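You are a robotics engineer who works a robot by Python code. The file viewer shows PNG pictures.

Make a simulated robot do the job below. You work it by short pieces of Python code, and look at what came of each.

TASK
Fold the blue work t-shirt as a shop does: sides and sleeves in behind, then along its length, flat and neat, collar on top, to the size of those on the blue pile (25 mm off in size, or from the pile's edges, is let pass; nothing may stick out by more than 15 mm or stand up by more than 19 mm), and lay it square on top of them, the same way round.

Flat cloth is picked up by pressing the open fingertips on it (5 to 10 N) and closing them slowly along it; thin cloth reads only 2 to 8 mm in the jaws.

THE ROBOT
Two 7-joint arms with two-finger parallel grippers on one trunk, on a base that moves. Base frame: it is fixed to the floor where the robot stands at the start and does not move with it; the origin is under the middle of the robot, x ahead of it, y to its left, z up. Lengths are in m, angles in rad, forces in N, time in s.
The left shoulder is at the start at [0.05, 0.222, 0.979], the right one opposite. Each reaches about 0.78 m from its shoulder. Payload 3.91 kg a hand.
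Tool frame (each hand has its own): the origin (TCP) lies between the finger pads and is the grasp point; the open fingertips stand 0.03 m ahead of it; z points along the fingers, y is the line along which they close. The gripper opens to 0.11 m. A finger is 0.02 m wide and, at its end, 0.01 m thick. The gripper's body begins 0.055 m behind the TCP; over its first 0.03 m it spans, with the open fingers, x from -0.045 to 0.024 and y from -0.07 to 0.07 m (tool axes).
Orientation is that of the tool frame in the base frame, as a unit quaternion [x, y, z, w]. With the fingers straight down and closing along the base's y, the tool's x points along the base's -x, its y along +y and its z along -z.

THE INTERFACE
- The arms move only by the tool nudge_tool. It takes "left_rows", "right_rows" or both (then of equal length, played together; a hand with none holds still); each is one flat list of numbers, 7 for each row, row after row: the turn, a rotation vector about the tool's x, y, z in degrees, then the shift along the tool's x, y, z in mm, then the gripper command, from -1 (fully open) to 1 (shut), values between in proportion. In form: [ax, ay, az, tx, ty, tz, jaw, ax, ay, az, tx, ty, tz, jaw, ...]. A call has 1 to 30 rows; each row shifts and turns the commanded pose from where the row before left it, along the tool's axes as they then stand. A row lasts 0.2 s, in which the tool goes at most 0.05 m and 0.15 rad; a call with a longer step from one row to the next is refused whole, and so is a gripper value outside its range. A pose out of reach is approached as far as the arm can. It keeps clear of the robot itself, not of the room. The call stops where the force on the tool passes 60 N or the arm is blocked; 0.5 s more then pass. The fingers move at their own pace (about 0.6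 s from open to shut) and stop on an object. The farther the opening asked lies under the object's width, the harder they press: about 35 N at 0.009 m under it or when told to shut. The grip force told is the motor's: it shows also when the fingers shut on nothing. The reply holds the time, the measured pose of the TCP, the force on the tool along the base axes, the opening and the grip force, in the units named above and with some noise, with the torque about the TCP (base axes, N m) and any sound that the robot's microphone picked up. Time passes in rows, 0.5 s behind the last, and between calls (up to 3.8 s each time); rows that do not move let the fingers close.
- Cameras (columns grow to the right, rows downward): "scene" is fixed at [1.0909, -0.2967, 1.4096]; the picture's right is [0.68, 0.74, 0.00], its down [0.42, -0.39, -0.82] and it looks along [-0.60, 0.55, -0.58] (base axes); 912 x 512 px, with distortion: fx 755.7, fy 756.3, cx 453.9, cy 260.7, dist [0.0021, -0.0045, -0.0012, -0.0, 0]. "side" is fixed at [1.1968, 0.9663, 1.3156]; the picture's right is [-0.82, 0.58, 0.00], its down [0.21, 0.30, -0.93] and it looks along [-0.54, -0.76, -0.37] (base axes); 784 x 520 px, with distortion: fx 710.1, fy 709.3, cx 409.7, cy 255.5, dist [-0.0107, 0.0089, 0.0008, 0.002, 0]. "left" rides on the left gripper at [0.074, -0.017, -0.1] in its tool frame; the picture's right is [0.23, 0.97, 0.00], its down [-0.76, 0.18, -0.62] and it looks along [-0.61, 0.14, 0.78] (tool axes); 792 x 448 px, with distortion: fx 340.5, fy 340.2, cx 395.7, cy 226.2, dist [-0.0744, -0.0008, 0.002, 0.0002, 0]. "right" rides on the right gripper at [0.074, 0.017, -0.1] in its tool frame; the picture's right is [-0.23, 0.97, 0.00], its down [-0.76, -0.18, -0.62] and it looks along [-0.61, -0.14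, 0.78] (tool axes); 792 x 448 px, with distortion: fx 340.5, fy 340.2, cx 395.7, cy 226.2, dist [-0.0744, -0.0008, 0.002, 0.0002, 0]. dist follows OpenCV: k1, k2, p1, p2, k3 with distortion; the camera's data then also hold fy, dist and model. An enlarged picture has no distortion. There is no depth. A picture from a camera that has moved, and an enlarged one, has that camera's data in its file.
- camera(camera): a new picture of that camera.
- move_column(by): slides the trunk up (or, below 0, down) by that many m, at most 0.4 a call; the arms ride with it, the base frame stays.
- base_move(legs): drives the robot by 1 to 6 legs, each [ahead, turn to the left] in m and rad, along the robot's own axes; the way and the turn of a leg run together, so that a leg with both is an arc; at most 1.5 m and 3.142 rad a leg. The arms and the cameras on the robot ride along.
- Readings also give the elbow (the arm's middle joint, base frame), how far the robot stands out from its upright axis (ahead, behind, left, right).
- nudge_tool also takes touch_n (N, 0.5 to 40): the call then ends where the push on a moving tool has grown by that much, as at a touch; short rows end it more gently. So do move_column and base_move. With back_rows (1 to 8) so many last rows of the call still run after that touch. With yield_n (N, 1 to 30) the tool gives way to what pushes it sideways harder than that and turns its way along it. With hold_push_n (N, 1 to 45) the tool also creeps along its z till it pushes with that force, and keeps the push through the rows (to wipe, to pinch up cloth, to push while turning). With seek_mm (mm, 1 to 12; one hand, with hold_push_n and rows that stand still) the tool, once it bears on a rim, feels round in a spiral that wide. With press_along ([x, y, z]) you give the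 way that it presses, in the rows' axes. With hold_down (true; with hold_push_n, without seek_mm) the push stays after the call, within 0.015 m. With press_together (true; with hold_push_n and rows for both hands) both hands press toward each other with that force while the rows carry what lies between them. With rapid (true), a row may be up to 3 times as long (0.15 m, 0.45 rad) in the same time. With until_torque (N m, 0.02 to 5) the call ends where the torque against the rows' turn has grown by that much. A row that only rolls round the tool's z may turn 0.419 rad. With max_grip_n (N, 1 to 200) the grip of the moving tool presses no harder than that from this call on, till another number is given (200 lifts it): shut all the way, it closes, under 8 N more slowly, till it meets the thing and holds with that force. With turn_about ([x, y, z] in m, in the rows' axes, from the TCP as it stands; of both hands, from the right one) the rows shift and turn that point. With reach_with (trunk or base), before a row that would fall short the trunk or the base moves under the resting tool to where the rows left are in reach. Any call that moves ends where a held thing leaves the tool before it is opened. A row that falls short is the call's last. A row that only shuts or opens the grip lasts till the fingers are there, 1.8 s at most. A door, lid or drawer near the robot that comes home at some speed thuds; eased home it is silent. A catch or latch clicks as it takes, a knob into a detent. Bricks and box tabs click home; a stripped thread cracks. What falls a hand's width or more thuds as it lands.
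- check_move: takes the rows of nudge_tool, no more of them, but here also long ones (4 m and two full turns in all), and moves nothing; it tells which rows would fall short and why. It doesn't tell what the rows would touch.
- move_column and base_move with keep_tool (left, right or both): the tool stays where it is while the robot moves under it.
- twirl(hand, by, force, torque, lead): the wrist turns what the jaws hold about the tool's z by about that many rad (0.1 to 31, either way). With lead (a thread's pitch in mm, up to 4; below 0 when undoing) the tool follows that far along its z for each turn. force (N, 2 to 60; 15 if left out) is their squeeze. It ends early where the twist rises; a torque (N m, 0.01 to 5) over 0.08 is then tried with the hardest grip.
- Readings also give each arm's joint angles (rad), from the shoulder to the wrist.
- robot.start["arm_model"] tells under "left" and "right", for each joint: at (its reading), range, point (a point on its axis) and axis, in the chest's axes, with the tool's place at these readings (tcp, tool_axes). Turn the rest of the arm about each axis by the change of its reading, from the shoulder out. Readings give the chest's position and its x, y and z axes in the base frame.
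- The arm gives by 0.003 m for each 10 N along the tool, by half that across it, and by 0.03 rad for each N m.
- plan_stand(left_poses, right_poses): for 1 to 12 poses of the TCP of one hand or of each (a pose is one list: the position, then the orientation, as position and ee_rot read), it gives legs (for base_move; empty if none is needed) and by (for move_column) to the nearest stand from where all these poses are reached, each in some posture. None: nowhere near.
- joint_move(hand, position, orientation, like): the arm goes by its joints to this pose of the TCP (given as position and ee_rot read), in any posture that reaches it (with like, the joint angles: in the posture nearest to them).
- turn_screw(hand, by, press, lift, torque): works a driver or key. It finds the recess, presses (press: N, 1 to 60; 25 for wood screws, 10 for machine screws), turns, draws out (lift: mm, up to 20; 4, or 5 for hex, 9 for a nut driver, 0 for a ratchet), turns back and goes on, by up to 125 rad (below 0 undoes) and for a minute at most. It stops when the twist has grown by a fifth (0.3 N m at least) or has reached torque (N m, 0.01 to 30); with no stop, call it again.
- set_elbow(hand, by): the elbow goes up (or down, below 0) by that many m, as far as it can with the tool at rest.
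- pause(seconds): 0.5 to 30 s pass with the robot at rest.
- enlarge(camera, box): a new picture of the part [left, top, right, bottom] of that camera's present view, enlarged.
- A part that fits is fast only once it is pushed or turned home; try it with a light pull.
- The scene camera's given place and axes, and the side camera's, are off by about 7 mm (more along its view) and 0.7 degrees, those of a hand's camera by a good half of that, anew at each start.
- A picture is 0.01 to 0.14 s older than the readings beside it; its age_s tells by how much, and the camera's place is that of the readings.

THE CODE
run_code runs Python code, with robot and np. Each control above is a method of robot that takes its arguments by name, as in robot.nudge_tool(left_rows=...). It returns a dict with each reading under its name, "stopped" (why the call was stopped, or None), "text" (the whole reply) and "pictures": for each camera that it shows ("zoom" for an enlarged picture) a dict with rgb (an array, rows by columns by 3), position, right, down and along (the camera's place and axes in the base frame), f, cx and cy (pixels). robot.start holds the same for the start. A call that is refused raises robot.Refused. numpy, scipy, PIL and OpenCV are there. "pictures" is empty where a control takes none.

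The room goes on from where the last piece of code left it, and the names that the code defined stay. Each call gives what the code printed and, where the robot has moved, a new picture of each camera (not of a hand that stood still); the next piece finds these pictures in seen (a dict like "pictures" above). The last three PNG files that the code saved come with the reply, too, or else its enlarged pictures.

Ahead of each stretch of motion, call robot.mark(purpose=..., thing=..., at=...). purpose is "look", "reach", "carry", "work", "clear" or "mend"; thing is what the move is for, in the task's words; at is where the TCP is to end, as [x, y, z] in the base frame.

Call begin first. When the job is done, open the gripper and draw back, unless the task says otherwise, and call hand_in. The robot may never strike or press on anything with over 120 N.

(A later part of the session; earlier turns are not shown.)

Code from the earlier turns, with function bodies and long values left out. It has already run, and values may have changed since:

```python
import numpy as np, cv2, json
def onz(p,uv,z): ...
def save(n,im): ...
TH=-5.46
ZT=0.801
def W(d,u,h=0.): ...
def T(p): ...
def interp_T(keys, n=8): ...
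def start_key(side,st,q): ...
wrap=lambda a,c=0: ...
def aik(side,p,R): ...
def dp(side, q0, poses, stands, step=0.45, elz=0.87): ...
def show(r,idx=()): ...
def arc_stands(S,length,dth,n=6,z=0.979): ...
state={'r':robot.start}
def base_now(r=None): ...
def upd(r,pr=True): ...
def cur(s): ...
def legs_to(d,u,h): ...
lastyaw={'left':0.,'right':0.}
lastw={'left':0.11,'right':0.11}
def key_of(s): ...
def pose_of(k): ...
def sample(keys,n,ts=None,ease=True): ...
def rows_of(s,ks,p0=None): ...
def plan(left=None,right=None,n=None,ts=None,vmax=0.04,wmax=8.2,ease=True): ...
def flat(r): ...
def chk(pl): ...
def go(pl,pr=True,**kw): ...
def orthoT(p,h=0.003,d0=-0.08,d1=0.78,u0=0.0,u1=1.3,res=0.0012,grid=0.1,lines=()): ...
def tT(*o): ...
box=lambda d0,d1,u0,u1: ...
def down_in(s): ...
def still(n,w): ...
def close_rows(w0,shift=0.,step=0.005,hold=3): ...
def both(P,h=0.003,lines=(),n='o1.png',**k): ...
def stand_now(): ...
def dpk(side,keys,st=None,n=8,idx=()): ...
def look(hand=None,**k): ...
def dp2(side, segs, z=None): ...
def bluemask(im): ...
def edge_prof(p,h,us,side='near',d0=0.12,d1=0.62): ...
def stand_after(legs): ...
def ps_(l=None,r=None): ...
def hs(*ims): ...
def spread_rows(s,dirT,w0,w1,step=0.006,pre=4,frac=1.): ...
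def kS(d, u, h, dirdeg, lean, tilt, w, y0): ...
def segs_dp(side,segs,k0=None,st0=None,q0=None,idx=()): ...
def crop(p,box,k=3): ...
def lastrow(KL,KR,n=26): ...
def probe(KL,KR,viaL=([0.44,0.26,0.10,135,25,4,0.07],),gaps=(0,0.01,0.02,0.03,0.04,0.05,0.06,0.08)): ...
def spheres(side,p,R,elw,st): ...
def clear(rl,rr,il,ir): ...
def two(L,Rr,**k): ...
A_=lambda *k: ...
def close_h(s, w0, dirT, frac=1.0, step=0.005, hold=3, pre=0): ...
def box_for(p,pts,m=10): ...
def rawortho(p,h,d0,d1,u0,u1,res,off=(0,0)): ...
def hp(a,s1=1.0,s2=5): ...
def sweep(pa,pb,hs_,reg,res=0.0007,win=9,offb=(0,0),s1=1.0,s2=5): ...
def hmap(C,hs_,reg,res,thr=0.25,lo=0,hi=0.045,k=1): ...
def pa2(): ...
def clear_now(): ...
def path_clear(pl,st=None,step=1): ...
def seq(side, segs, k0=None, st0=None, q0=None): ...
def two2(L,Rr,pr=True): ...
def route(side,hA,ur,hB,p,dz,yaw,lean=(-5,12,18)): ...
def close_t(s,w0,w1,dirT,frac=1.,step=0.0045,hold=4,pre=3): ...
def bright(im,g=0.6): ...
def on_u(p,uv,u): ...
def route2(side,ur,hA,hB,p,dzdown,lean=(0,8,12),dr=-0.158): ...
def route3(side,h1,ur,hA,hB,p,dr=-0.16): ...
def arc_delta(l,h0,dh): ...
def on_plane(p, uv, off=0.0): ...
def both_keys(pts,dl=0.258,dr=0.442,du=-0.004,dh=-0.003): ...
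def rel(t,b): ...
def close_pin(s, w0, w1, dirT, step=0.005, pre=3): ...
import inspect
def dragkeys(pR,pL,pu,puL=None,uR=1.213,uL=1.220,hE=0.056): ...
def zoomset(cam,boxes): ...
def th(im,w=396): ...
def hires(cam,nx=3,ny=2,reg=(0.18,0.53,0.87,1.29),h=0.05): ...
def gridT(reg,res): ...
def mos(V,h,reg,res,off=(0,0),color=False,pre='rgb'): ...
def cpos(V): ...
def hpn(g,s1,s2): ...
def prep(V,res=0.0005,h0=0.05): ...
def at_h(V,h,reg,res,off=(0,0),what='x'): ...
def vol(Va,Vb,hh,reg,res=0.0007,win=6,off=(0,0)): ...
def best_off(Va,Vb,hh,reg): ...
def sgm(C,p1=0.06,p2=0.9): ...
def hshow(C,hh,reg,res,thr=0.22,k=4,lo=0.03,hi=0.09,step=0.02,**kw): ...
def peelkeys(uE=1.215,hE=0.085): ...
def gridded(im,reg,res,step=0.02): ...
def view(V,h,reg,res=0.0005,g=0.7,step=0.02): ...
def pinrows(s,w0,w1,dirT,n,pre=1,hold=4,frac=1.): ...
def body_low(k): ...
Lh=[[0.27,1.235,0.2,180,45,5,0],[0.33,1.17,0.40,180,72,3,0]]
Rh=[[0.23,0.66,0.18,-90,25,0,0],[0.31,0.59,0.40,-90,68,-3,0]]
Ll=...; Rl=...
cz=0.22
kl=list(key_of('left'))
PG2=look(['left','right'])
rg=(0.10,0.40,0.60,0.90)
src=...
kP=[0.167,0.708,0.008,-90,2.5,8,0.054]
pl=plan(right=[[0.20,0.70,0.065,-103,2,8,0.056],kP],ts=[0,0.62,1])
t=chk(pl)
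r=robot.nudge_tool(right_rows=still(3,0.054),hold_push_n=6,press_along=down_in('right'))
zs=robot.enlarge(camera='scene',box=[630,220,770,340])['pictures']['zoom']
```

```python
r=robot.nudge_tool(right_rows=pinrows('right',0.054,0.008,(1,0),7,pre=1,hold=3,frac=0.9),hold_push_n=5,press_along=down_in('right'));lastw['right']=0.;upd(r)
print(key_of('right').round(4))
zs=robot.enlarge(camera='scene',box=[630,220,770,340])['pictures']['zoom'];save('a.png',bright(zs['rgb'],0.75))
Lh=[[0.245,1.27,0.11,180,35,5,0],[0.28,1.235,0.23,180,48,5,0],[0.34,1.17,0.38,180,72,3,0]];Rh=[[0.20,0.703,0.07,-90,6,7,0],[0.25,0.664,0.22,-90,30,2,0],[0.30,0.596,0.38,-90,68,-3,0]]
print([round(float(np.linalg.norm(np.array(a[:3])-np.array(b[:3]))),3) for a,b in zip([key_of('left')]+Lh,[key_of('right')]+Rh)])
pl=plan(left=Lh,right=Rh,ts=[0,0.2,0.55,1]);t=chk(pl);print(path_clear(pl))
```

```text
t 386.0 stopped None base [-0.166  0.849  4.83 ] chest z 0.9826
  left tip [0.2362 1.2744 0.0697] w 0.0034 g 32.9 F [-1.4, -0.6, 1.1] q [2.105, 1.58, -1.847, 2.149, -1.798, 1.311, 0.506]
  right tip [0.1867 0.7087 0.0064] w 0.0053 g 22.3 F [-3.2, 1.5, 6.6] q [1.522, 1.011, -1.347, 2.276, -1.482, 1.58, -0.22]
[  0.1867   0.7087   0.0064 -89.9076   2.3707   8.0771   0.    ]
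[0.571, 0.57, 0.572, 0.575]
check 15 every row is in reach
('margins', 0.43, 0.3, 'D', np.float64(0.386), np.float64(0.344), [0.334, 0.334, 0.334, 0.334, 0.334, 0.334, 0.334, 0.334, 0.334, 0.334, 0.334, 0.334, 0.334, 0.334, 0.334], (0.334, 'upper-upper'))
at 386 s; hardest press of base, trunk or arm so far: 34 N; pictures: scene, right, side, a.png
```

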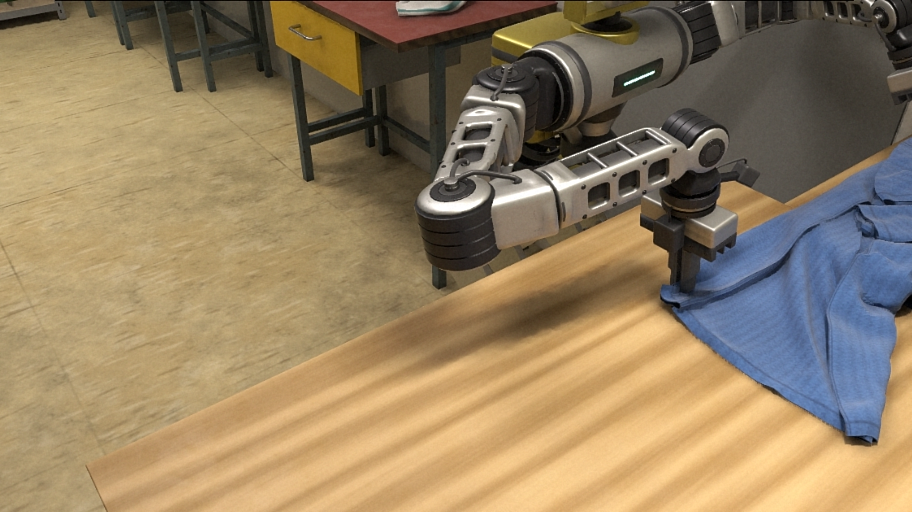

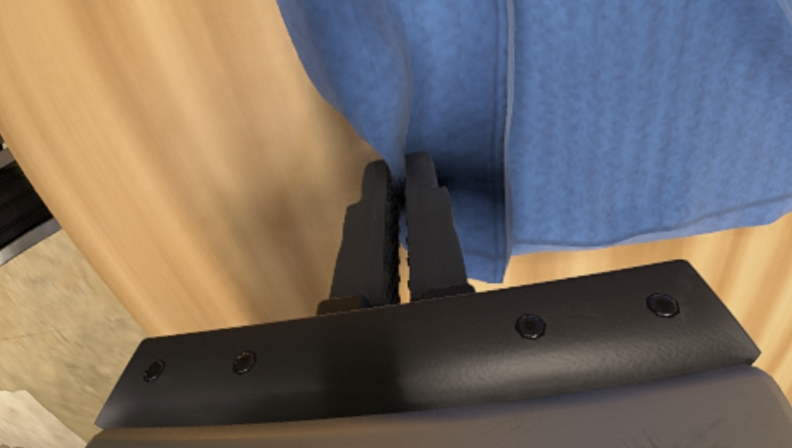

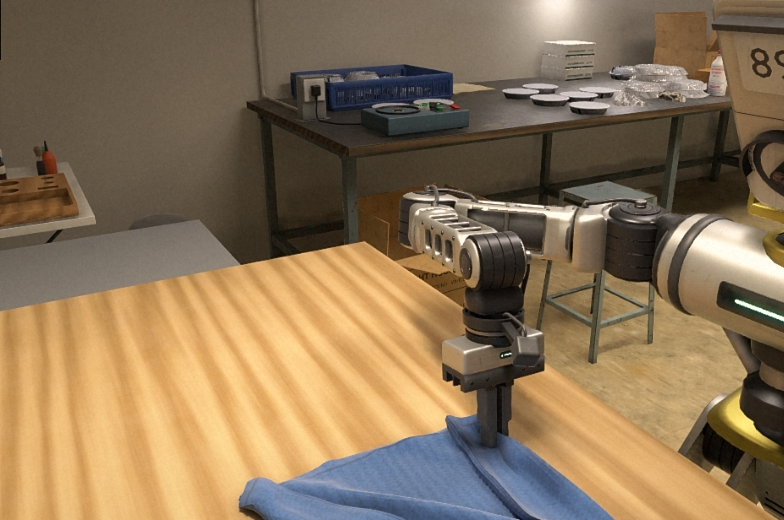

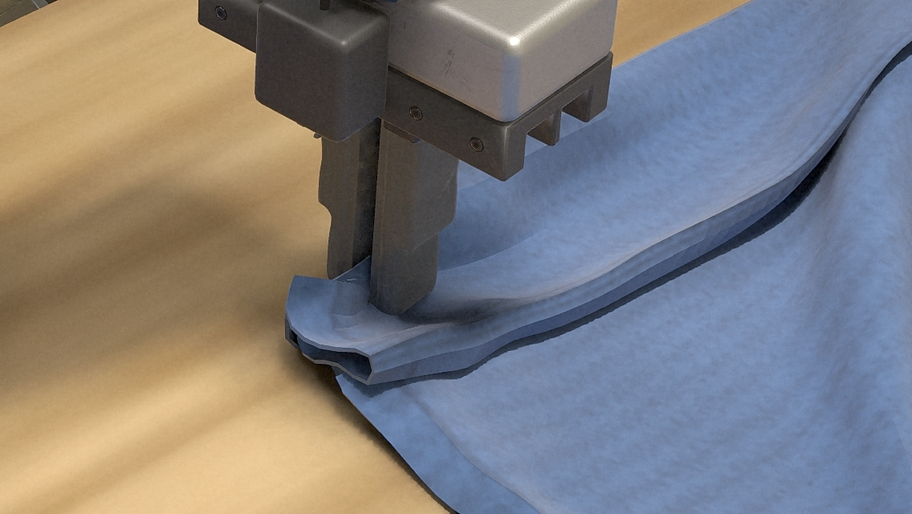

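```python
robot.mark(purpose='mend',thing='blue work t-shirt: lift it by its near fold line',at=[float(v) for v in pose_of(Rh[-1])[0]])
pl=plan(left=Lh,right=Rh,ts=[0,0.2,0.55,1],n=18)
r=go(pl)
if r['stopped'] is None and min(r['left_gripper_width'],r['right_gripper_width'])>0.001:
    r=robot.move_column(by=0.21);upd(r)
print(key_of('left').round(3),key_of('right').round(3),state['r']['stands out'])
PH2=look(['left','right'])
```

```text
t 390.2 stopped None base [-0.166  0.849  4.83 ] chest z 0.9847
  left tip [0.3408 1.1701 0.3791] w 0.0034 g 32.9 F [-3.2, -0.8, 1.2] q [2.316, 1.077, -1.541, 1.848, -1.899, 1.208, 0.766]
  right tip [0.3001 0.5965 0.3783] w 0.0047 g 34.7 F [-0.3, 0.7, -1.0] q [2.199, 1.089, -1.168, 2.053, -1.916, 1.695, -0.665]
t 393.4 stopped None base [-0.166  0.849  4.83 ] chest z 1.1934
  left tip [0.3412 1.17   0.5883] w 0.0034 g 32.6 F [-2.4, -1.2, 1.0] q [2.347, 1.075, -1.58, 1.847, -1.888, 1.192, 0.77]
  right tip [0.2997 0.5963 0.5871] w 0.0047 g 34.3 F [-0.5, 0.5, -3.3] q [2.234, 1.096, -1.208, 2.053, -1.902, 1.681, -0.66]
[  0.341   1.17    0.588 179.933  71.886   2.65    0.   ] [  0.3     0.596   0.587 -90.216  68.015  -3.43    0.   ] [0.54, 0.29, 0.54, 0.55]
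at 394 s; hardest press of base, trunk or arm so far: 34 N; pictures: scene, right, left, side
```

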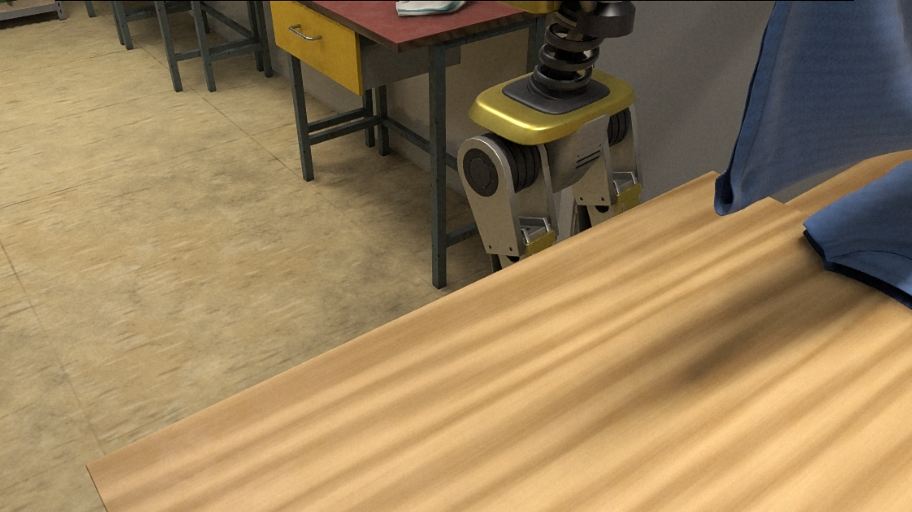

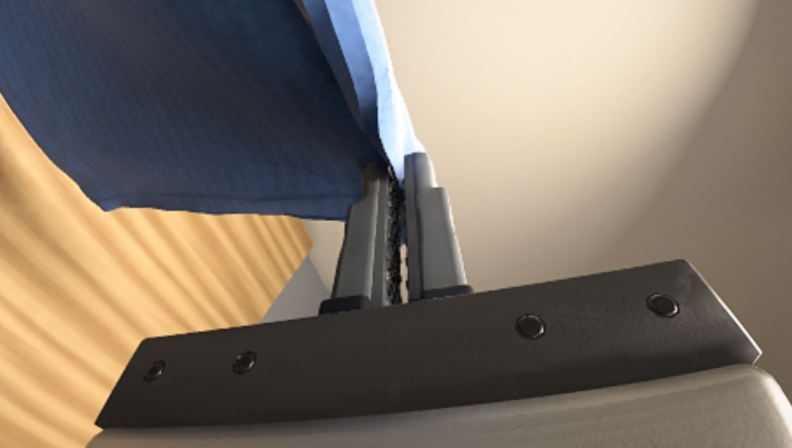

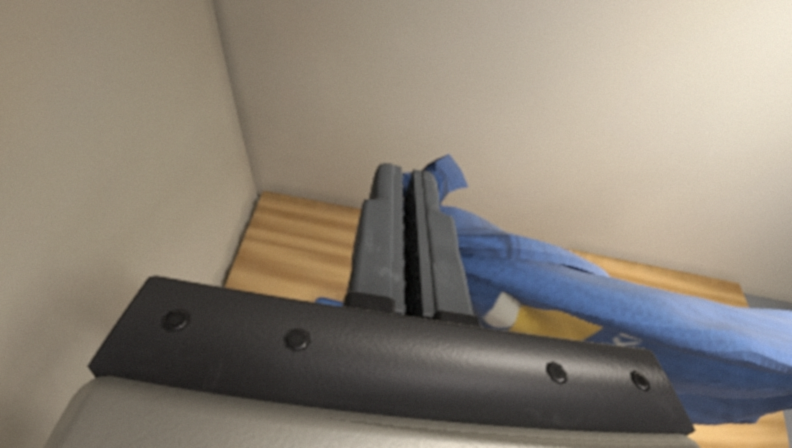

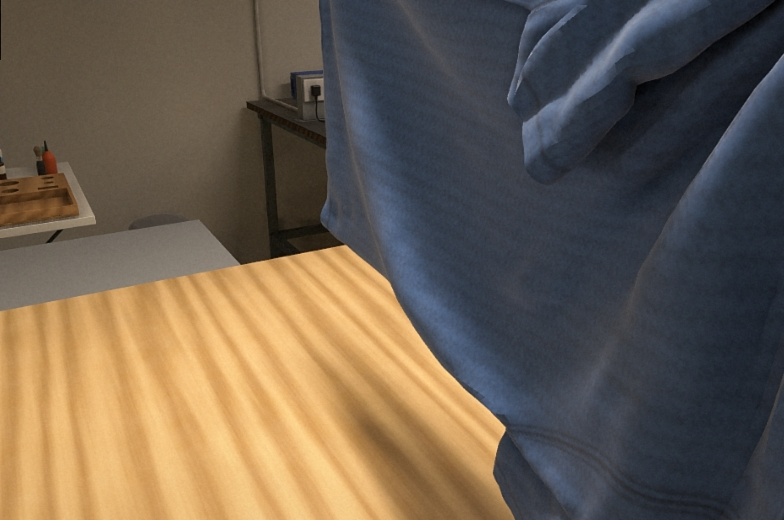

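```python
p=PH2['scene']
for uv in[(440,287),(307,180),(384,153),(212,90),(178,90)]: print(uv,T(onz(p,uv,0.0)).round(2))
for uv in[(361,42),(400,48),(555,12)]: print(uv,T(onz(p,uv,0.76)).round(2))
def sim_legs(legs,b=None):
    b=np.array(base_now() if b is None else b,float);out=[]
    for a,t in legs:
        for i in range(20):
            h=np.radians(b[2])+t/40;b[0]+=a/20*np.cos(h);b[1]+=a/20*np.sin(h);b[2]+=np.degrees(t)/20
            th=np.radians(b[2]);out.append(np.r_[b,-b[0]-(0.094*abs(np.cos(th))+0.155*abs(np.sin(th)))])
    return np.array(out)
from scipy.optimize import least_squares
def f(x):
    o=sim_legs([[x[0],x[1]],[x[2],-x[1]-np.radians(base_now()[2])]])[-1];return [o[0]+0.135,o[1]-0.485]
for th in(45,60,75):
    # back on an arc, then ahead on an arc
    s=least_squares(lambda x:f([x[0],np.radians(th),x[1]]),[-0.5,0.3]);print(th,s.x.round(3),s.cost)
def g(x,th):
    o=sim_legs([[-0.12,th*0.5],[x[0],th*0.5],[0,-th-np.radians(base_now()[2])],[x[1],0]]);return o
for th in(50,65,80):
    s=least_squares(lambda x:g(x,np.radians(th))[-1,:2]-[-0.135,0.485],[-0.4,0.3]);o=g(s.x,np.radians(th));print(th,s.x.round(3),o[39].round(3),o[:,3].min().round(3))
def g2(x,th):
    return sim_legs([[x[0],0],[0,-th-np.radians(base_now()[2])],[x[1],0],[0.15,th]])
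for th in(50,65,80):
    s=least_squares(lambda x:g2(x,np.radians(th))[-1,:2]-[-0.135,0.485],[-0.2,0.3]);o=g2(s.x,np.radians(th));print('fw',th,s.x.round(3),o[19].round(3),o[:,3].min().round(3))
```

```text
(440, 287) [-0.87  1.08 -0.8 ]
(307, 180) [-1.72  1.08 -0.8 ]
(384, 153) [-1.73  1.43 -0.8 ]
(212, 90) [-2.77  1.13 -0.8 ]
(178, 90) [-2.87  1.   -0.8 ]
(361, 42) [-1.    0.94 -0.04]
(400, 48) [-0.91  0.99 -0.04]
(555, 12) [-0.89  1.5  -0.04]
45 [-8.362  8.275] 1.787262988391355e-30
60 [-8.055  7.933] 6.954918215171186e-30
75 [-7.638  7.478] 5.527364689613551e-17
50 [-0.492  0.506] [-0.641  0.485 54.83   0.46 ] 0.041
65 [-0.405  0.379] [-0.514  0.485 69.83   0.336] 0.041
80 [-0.355  0.286] [-0.421  0.485 84.83   0.258] 0.041
fw 50 [-0.332  0.359] [-0.497  0.821  4.83   0.39 ] 0.041
fw 65 [-0.215  0.297] [-0.381  0.831  4.83   0.274] 0.038
fw 80 [-0.122  0.269] [-0.288  0.839  4.83   0.181] 0.03
at 394 s; hardest press of base, trunk or arm so far: 34 N; pictures: none, as the robot has not moved
```

```python
th=np.radians(78);s=least_squares(lambda x:g2(x,th)[-1,:2]-[-0.138,0.485],[-0.2,0.3]);x=s.x
legs=[[float(x[0]),0.],[0.,float(-th-np.radians(base_now()[2]))],[float(x[1]),0.],[0.15,float(th)]];print(legs)
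robot.mark(purpose='mend',thing='blue work t-shirt: carry it to the free table top',at=[float(v) for v in W(0.33,0.2,0.6)])
r=robot.base_move(legs=legs);upd(r)
lastyaw['left']=175.;lastyaw['right']=-95.
print(key_of('left').round(3),key_of('right').round(3))
PI2=look(['left','right'])
```

```text
[[-0.13622262170178367, 0.0], [0.0, -1.4456517937144673], [0.2711793964368326, 0.0], [0.15, 1.361356816555577]]
t 403.5 stopped None base [-0.143  0.485 -0.785] chest z 1.1934
  left tip [0.3915 0.7533 0.5896] w 0.0031 g 32.2 F [-1.2, -0.1, 1.5] q [2.347, 1.07, -1.576, 1.845, -1.892, 1.203, 0.775]
  right tip [0.2961 0.1868 0.5881] w 0.0043 g 35.6 F [0.9, 0.2, -2.9] q [2.232, 1.094, -1.204, 2.049, -1.904, 1.681, -0.658]
[  0.391   0.753   0.59  174.687  71.774  -3.95    0.   ] [  0.296   0.187   0.588 -96.01   67.487  -9.873   0.   ]
at 404 s; hardest press of base, trunk or arm so far: 34 N; pictures: scene, right, left, side
```

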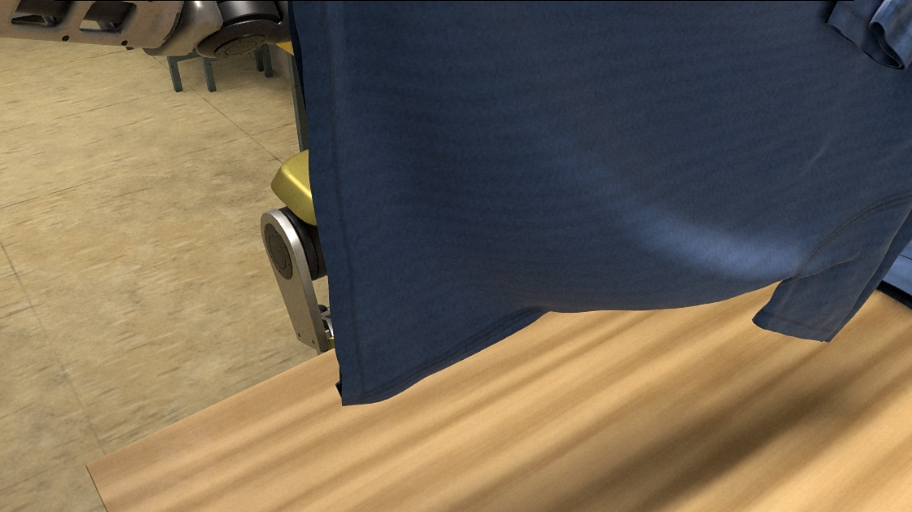

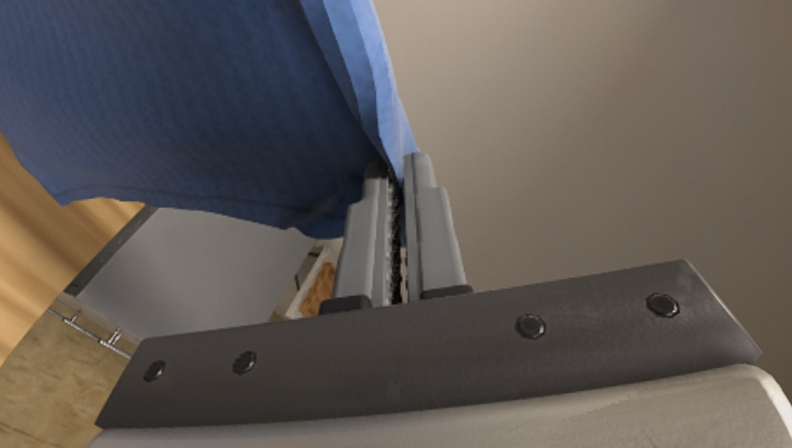

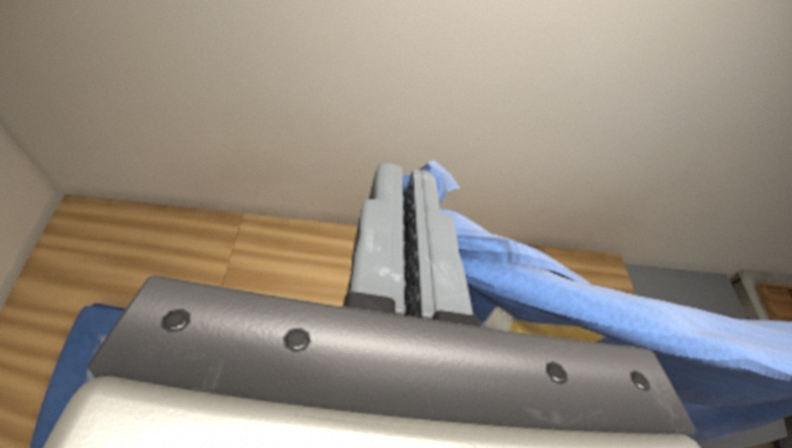

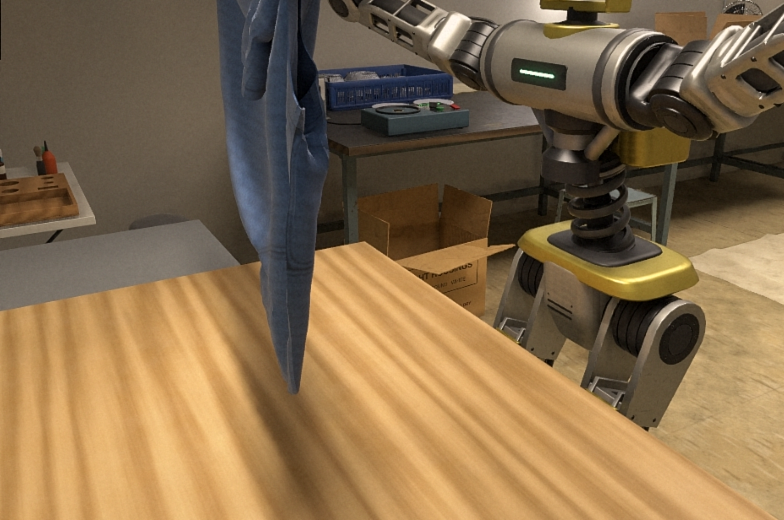

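```python
print('cuff',tT((PI2['scene'],(829,341)),(PI2['side'],(296,394))))
print('hem',tT((PI2['scene'],(343,405)),(PI2['right'],(62,205))))
print('cuff near',tT((PI2['scene'],(898,68)),(PI2['side'],(255,98))))
print(T(np.array(PI2['scene']['position'])),T(np.array(PI2['side']['position'])))
def laykeys(d0=0.665,h0=0.52,dE=0.175,uL=0.78,uR=0.205):
    P_=[(0.55,0.57,76),(d0,h0,77),(d0-0.075,h0-0.085,69),(0.44,0.265,47),(0.30,0.125,24),(dE,0.018,8)]
    return [[d,uL,h+0.002,180,p,0,0] for d,h,p in P_],[[d,uR,h,-90,p,0,0] for d,h,p in P_]
Ll,Rl=laykeys()
pl=plan(left=Ll,right=Rl,n=30,ts=[0,0.17,0.32,0.44,0.66,0.84,1]);print(path_clear(pl));chk(pl)
print(np.linalg.norm(pl['rows']['right'][:,3:6],axis=1).round())
```

```text
cuff (array([0.3994, 0.6442, 0.1027]), [0.0, 0.0])
hem (array([0.2816, 0.1562, 0.2201]), [0.004, 0.004])
cuff near (array([0.3989, 0.5807, 0.4032]), [0.0007, 0.0007])
[ 0.6297142  -0.00480398  0.6086    ] [0.61495824 1.26254209 0.5146    ]
('margins', 0.27, 0.28, 'D', np.float64(0.571), np.float64(0.575), [0.334, 0.334, 0.334, 0.334, 0.334, 0.334, 0.334, 0.334, 0.334, 0.334, 0.334, 0.334, 0.334, 0.334, 0.334, 0.334, 0.334, 0.334, 0.334, 0.334, 0.334, 0.334, 0.334, 0.334, 0.334, 0.334, 0.334, 0.334, 0.334, 0.334], (0.334, 'upper-upper'))
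check 30 every row is in reach
[33. 37. 39. 41. 41. 39. 36. 38. 37. 29. 19. 33. 45. 42. 41. 42. 42. 42. 41. 41. 40. 39. 36. 33. 31. 28. 26. 23. 20. 17.]
at 405 s; hardest press of base, trunk or arm so far: 34 N; pictures: scene, side
```

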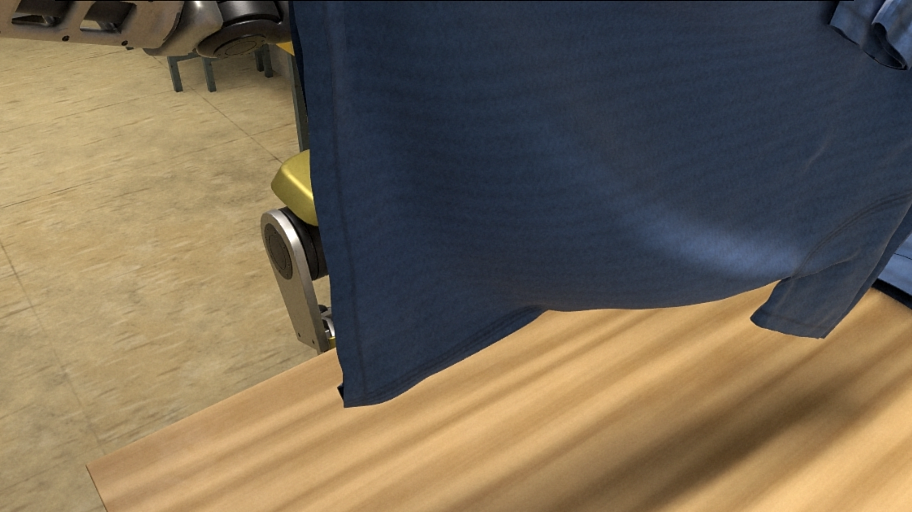

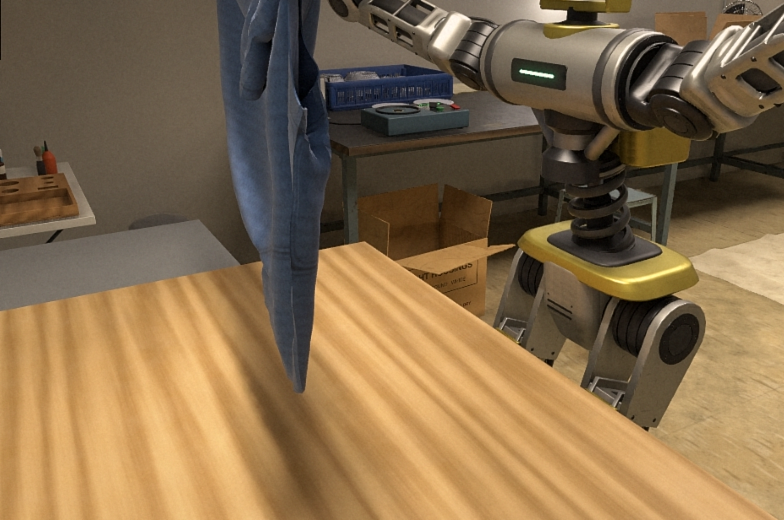

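```python
uL,uR=0.782,0.207
k1L=[0.662,uL,0.507,180,77,0,0];k1R=[0.662,uR,0.495,-90,77,0,0]
pl=plan(left=[k1L],right=[k1R],n=16);t=chk(pl);assert 'every row' in t
robot.mark(purpose='mend',thing='blue work t-shirt: lay it flat on the table',at=[float(v) for v in W(0.13,uR,0.05)])
r=go(pl)
pts=[(0.60,0.47,0.44,71),(0.52,0.425,0.38,62),(0.37,0.30,0.278,40),(0.228,0.155,0.15,17),(0.128,0.022,0.018,3)]
L=[[d,uL,hl,180,p+4,0,0] for d,hl,hr,p in pts];Rr=[[d,uR,hr,-90,p,0,0] for d,hl,hr,p in pts]
pl=plan(left=L,right=Rr,n=28,ts=[0,0.11,0.235,0.49,0.77,1]);print(path_clear(pl)[:6]);t=chk(pl)
PJ2=look()
print('cuff',T(onz(PJ2['side'],(0,0),ZT)))
```

```text
check 16 every row is in reach
t 408.6 stopped None base [-0.142  0.485 -0.785] chest z 1.1936
  left tip [0.6622 0.7823 0.5069] w 0.0031 g 32.3 F [-2.4, -0.8, 2.2] q [1.873, 0.471, -1.588, 0.651, -1.876, 0.546, 0.365]
  right tip [0.662  0.2074 0.494 ] w 0.0043 g 34.8 F [-2.4, 0.8, -1.3] q [1.773, 0.407, -1.356, 0.674, -2.124, 0.611, -1.147]
('margins', 0.09, 0.14, 'D', np.float64(0.555), np.float64(0.556))
check 28 every row is in reach
cuff [  0.20214952 -19.52090951   0.        ]
at 409 s; hardest press of base, trunk or arm so far: 34 N; pictures: scene, right, left, side
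```

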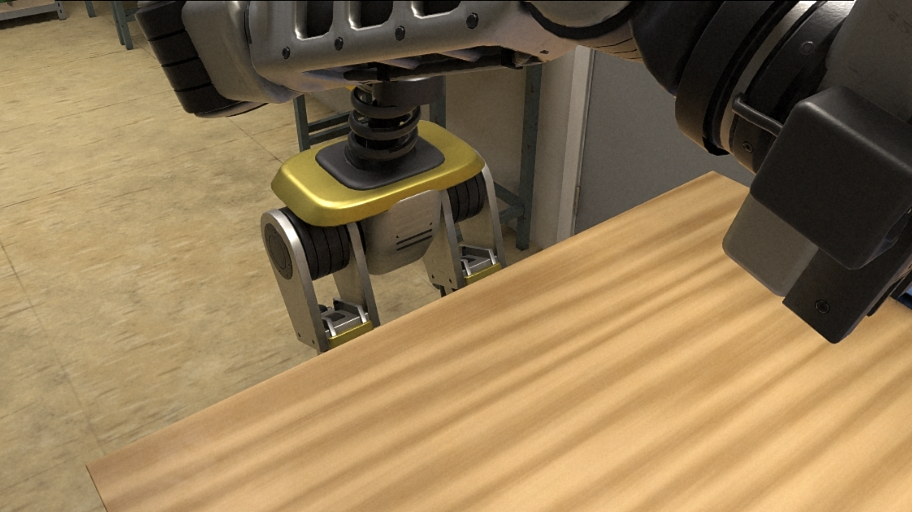

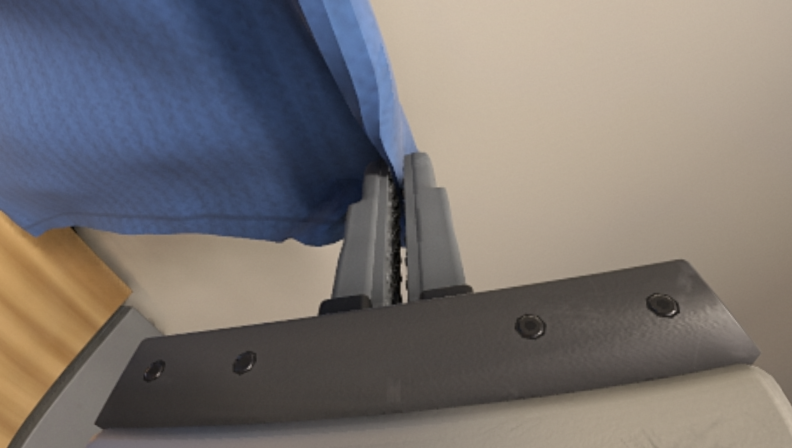

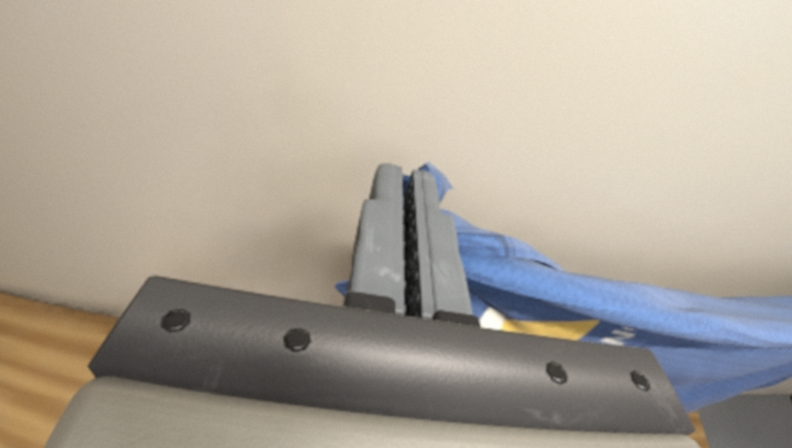

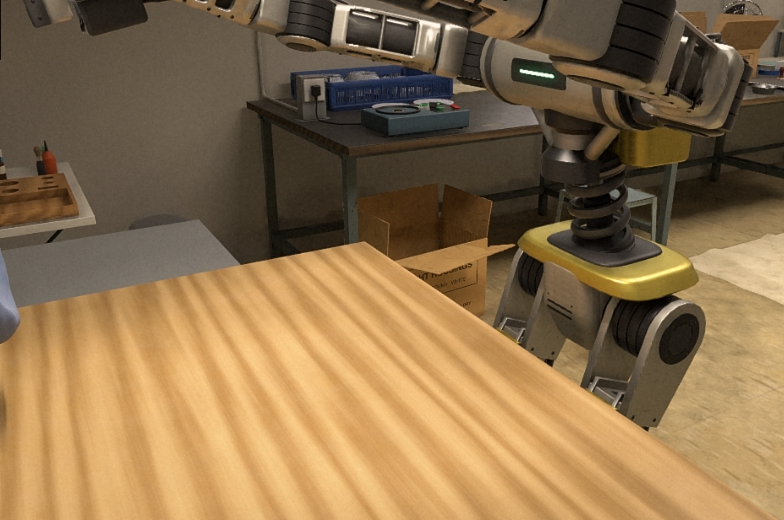

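```python
r=go(pl)
PK2=look(['left','right'])
rg=(0.02,0.72,0.05,0.92)
save('c.png',hs(*[gridded(orthoT(p,0.004,rg[0],rg[1],rg[2],rg[3],0.00095,0),rg,0.00095,0.05) for p in(PK2['scene'],PK2['side'])]))
```

```text
t 417.4 stopped None base [-0.142  0.485 -0.785] chest z 1.1943
  left tip [0.1285 0.7793 0.0222] w 0.0031 g 32.1 F [-0.2, 0.6, 1.1] q [1.403, 1.449, -2.103, 2.375, -2.253, 1.066, 1.134]
  right tip [0.1293 0.2081 0.0177] w 0.0043 g 34.8 F [-0.4, -0.1, 0.2] q [1.157, 1.306, -1.808, 2.328, -2.168, 1.183, -0.421]
at 417 s; hardest press of base, trunk or arm so far: 34 N; pictures: scene, right, left, side, c.png
```

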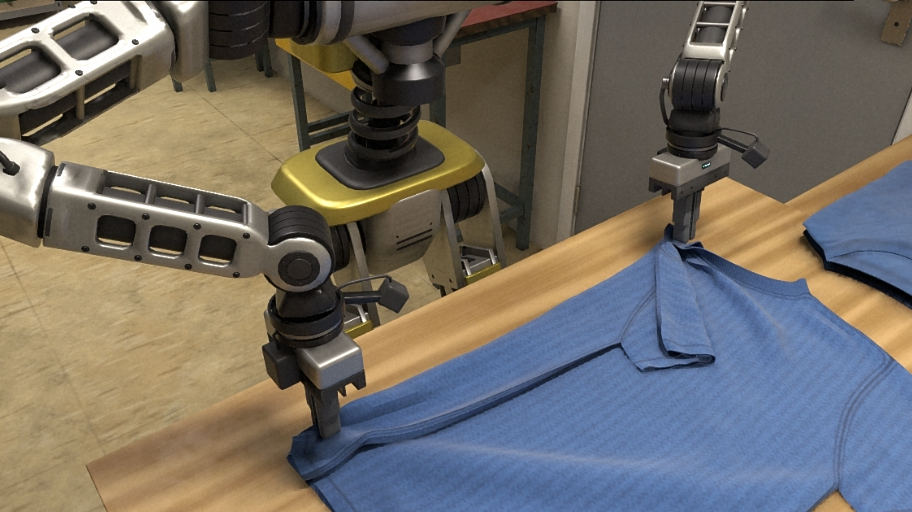

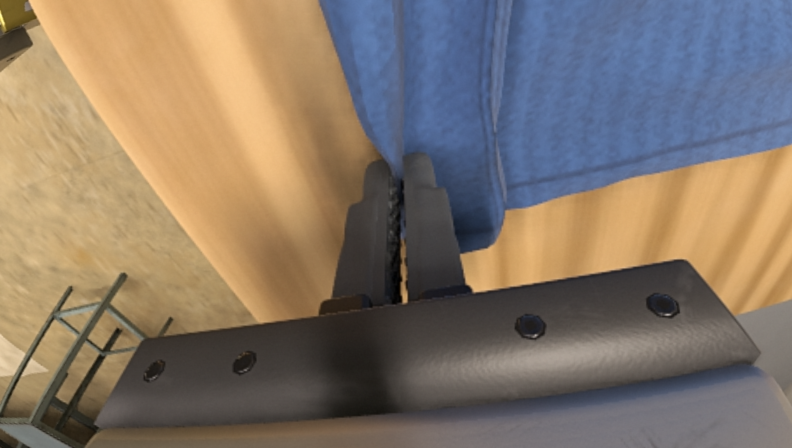

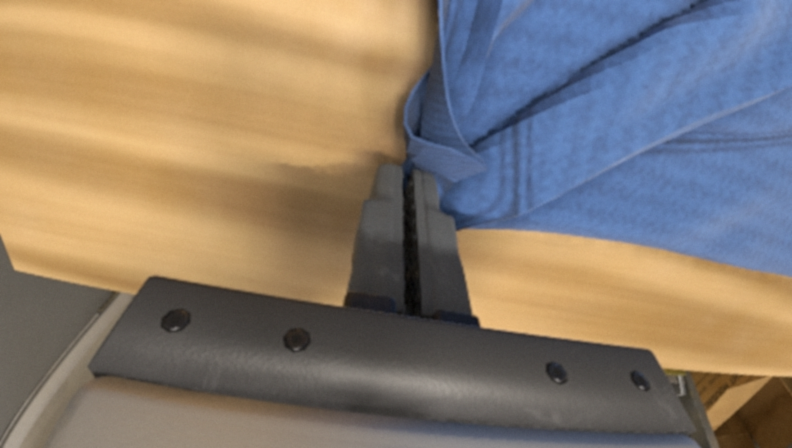

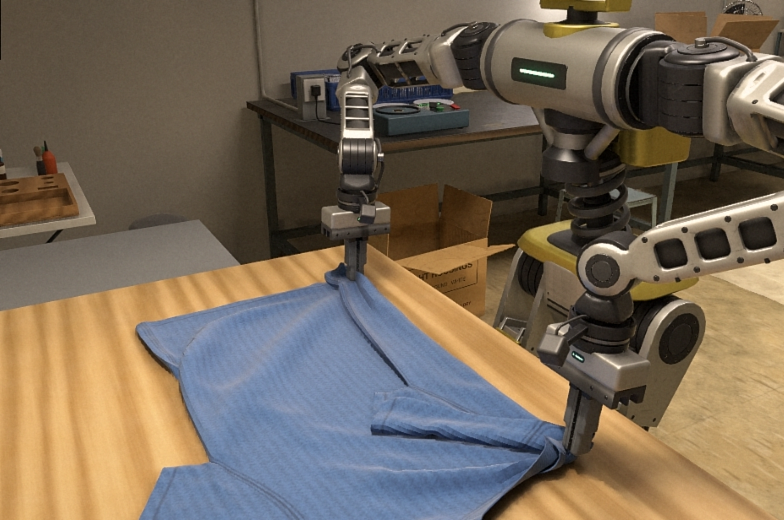

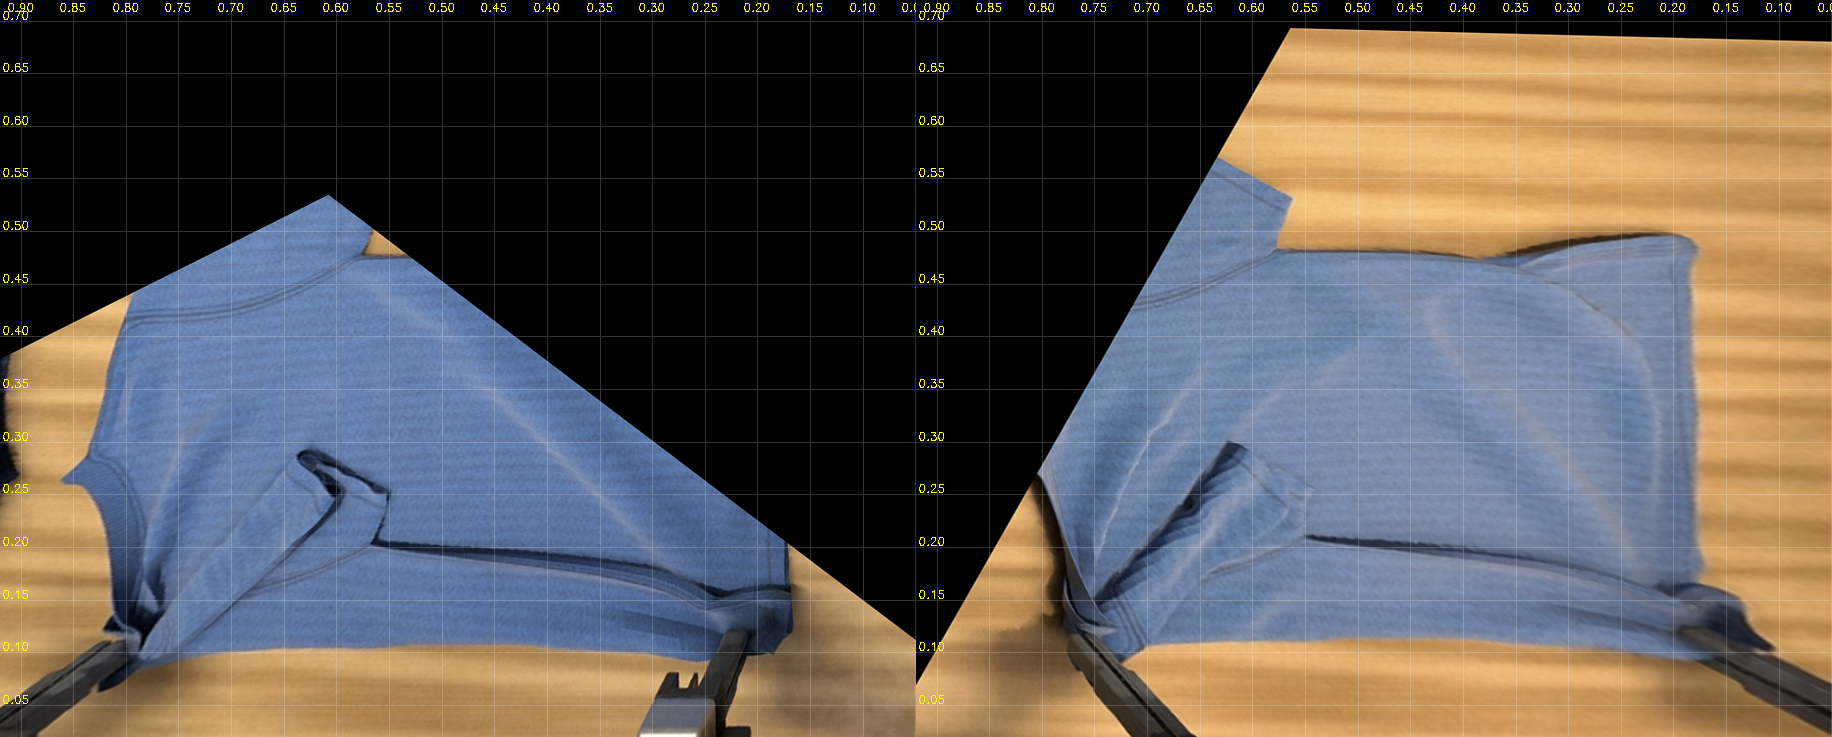

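```python
zs=robot.enlarge(camera='scene',box=[600,215,830,385])['pictures']['zoom']
zd=robot.enlarge(camera='side',box=[360,370,610,510])['pictures']['zoom']
zl=robot.enlarge(camera='left',box=[370,0,792,280])['pictures']['zoom']
zs2=robot.enlarge(camera='scene',box=[275,380,470,510])['pictures']['zoom']
save('a.png',np.vstack([bright(zs['rgb'],0.75),bright(zs2['rgb'],0.75)]));save('b.png',np.vstack([bright(zd['rgb'],0.8)[:,:784],bright(zl['rgb'],0.8)[:,:784]]))
zsK,zdK,zlK=zs,zd,zl
```

```text
at 417 s; hardest press of base, trunk or arm so far: 34 N; pictures: a.png, b.png
```

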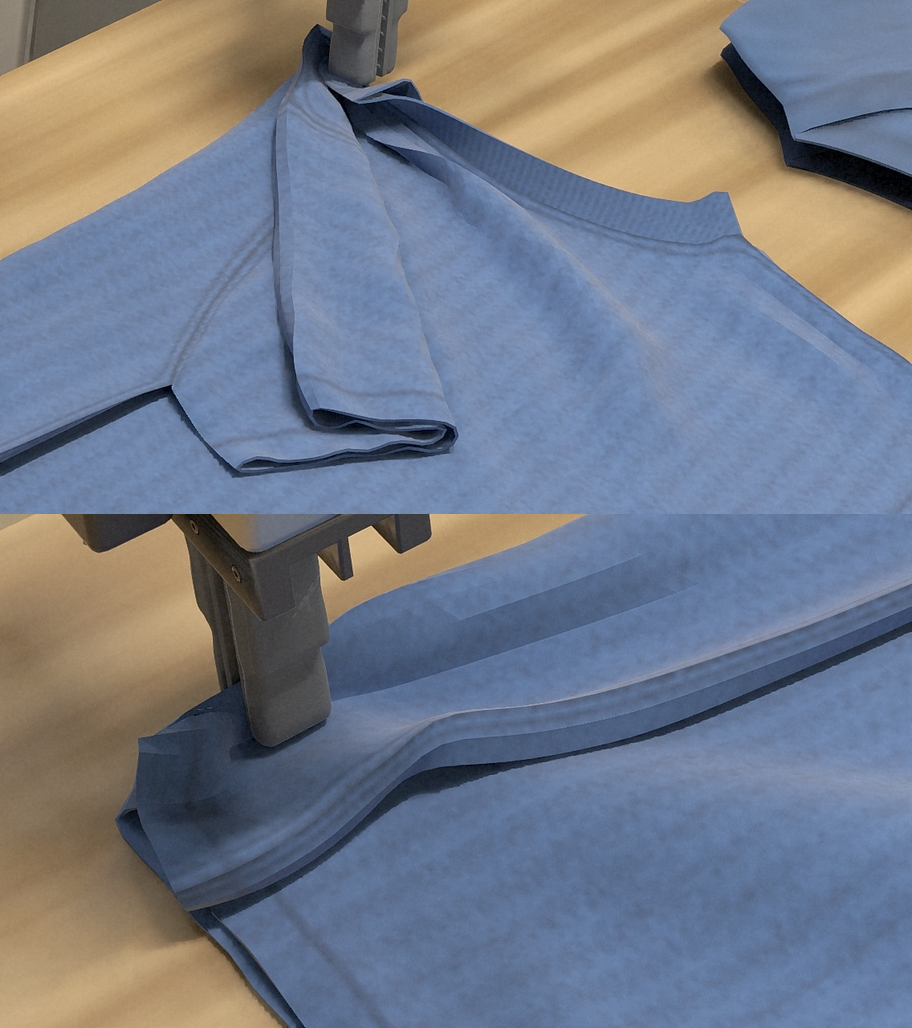

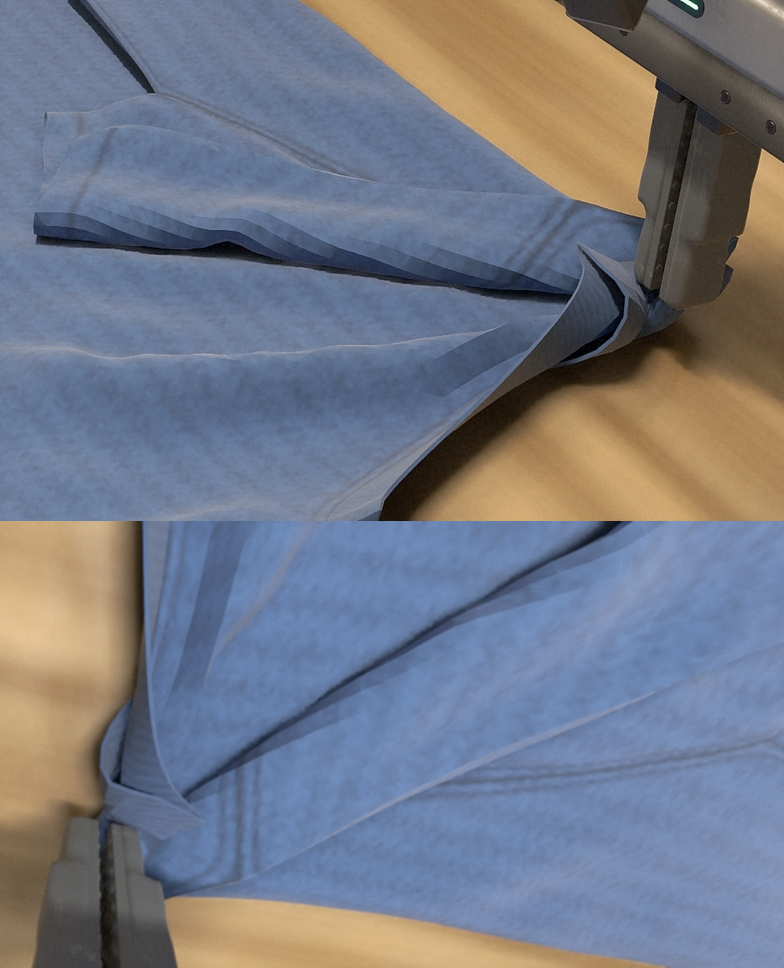

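```python
L=[[0.134,0.80,0.009,180,5,0,0]];Rr=[[0.131,0.207,0.008,-90,2,0,0]]
pl=plan(left=L,right=Rr,n=4)
robot.mark(purpose='mend',thing='blue work t-shirt: set the near fold down',at=[float(v) for v in pose_of(Rr[-1])[0]])
r=go(pl)
lastw['left']=0.003;lastw['right']=0.004
L=[[0.134,0.808,0.009,180,5,0,0.02],[0.136,0.816,0.009,180,5,0,0.036],[0.138,0.816,0.04,180,5,0,0.04],[0.17,0.76,0.08,165,6,0,0.03],[0.225,0.62,0.075,135,6,-3,0.0]]
Rr=[[0.143,0.207,0.0075,-90,0,0,0.028],[0.160,0.207,0.0075,-90,-1,0,0.062],[0.162,0.207,0.035,-90,0,0,0.064],[0.165,0.215,0.07,-90,2,0,0.05],[0.17,0.225,0.09,-90,4,0,0.04]]
pl=plan(left=L,right=Rr,n=18,ts=[0,3/18,6/18,8/18,12/18,1],ease=False);t=chk(pl);print(path_clear(pl)[:6])
assert 'every row' in t
r=go(pl)
PL2=look(['left','right'])
rg=(0.02,0.60,0.10,0.92)
save('c.png',hs(*[gridded(orthoT(p,0.004,rg[0],rg[1],rg[2],rg[3],0.0009,0),rg,0.0009,0.05) for p in(PL2['scene'],PL2['side'])]))
```

```text
t 418.6 stopped None base [-0.142  0.484 -0.785] chest z 1.1944
  left tip [0.1331 0.799  0.0105] w 0.0031 g 32.3 F [-0.6, -1.7, 3.7] q [1.398, 1.461, -2.1, 2.286, -2.171, 1.025, 1.014]
  right tip [0.1305 0.207  0.0087] w 0.0043 g 35.2 F [-2.0, -0.4, 3.8] q [1.147, 1.285, -1.812, 2.288, -2.149, 1.169, -0.438]
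check 18 every row is in reach
left {
t 423.0 stopped None base [-0.142  0.485 -0.785] chest z 1.194
  left tip [0.2255 0.6208 0.0727] w 0.0 g 24.2 F [-1.2, 2.4, -0.6] q [1.555, 0.78, -1.932, 2.129, -1.881, 1.203, 0.646]
  right tip [0.1704 0.2253 0.0893] w 0.0391 g 0.1 F [-1.7, -1.6, -0.9] q [1.363, 1.246, -1.698, 2.339, -1.916, 1.36, -0.442]
at 423 s; hardest press of base, trunk or arm so far: 34 N; pictures: scene, right, left, side, c.png
```

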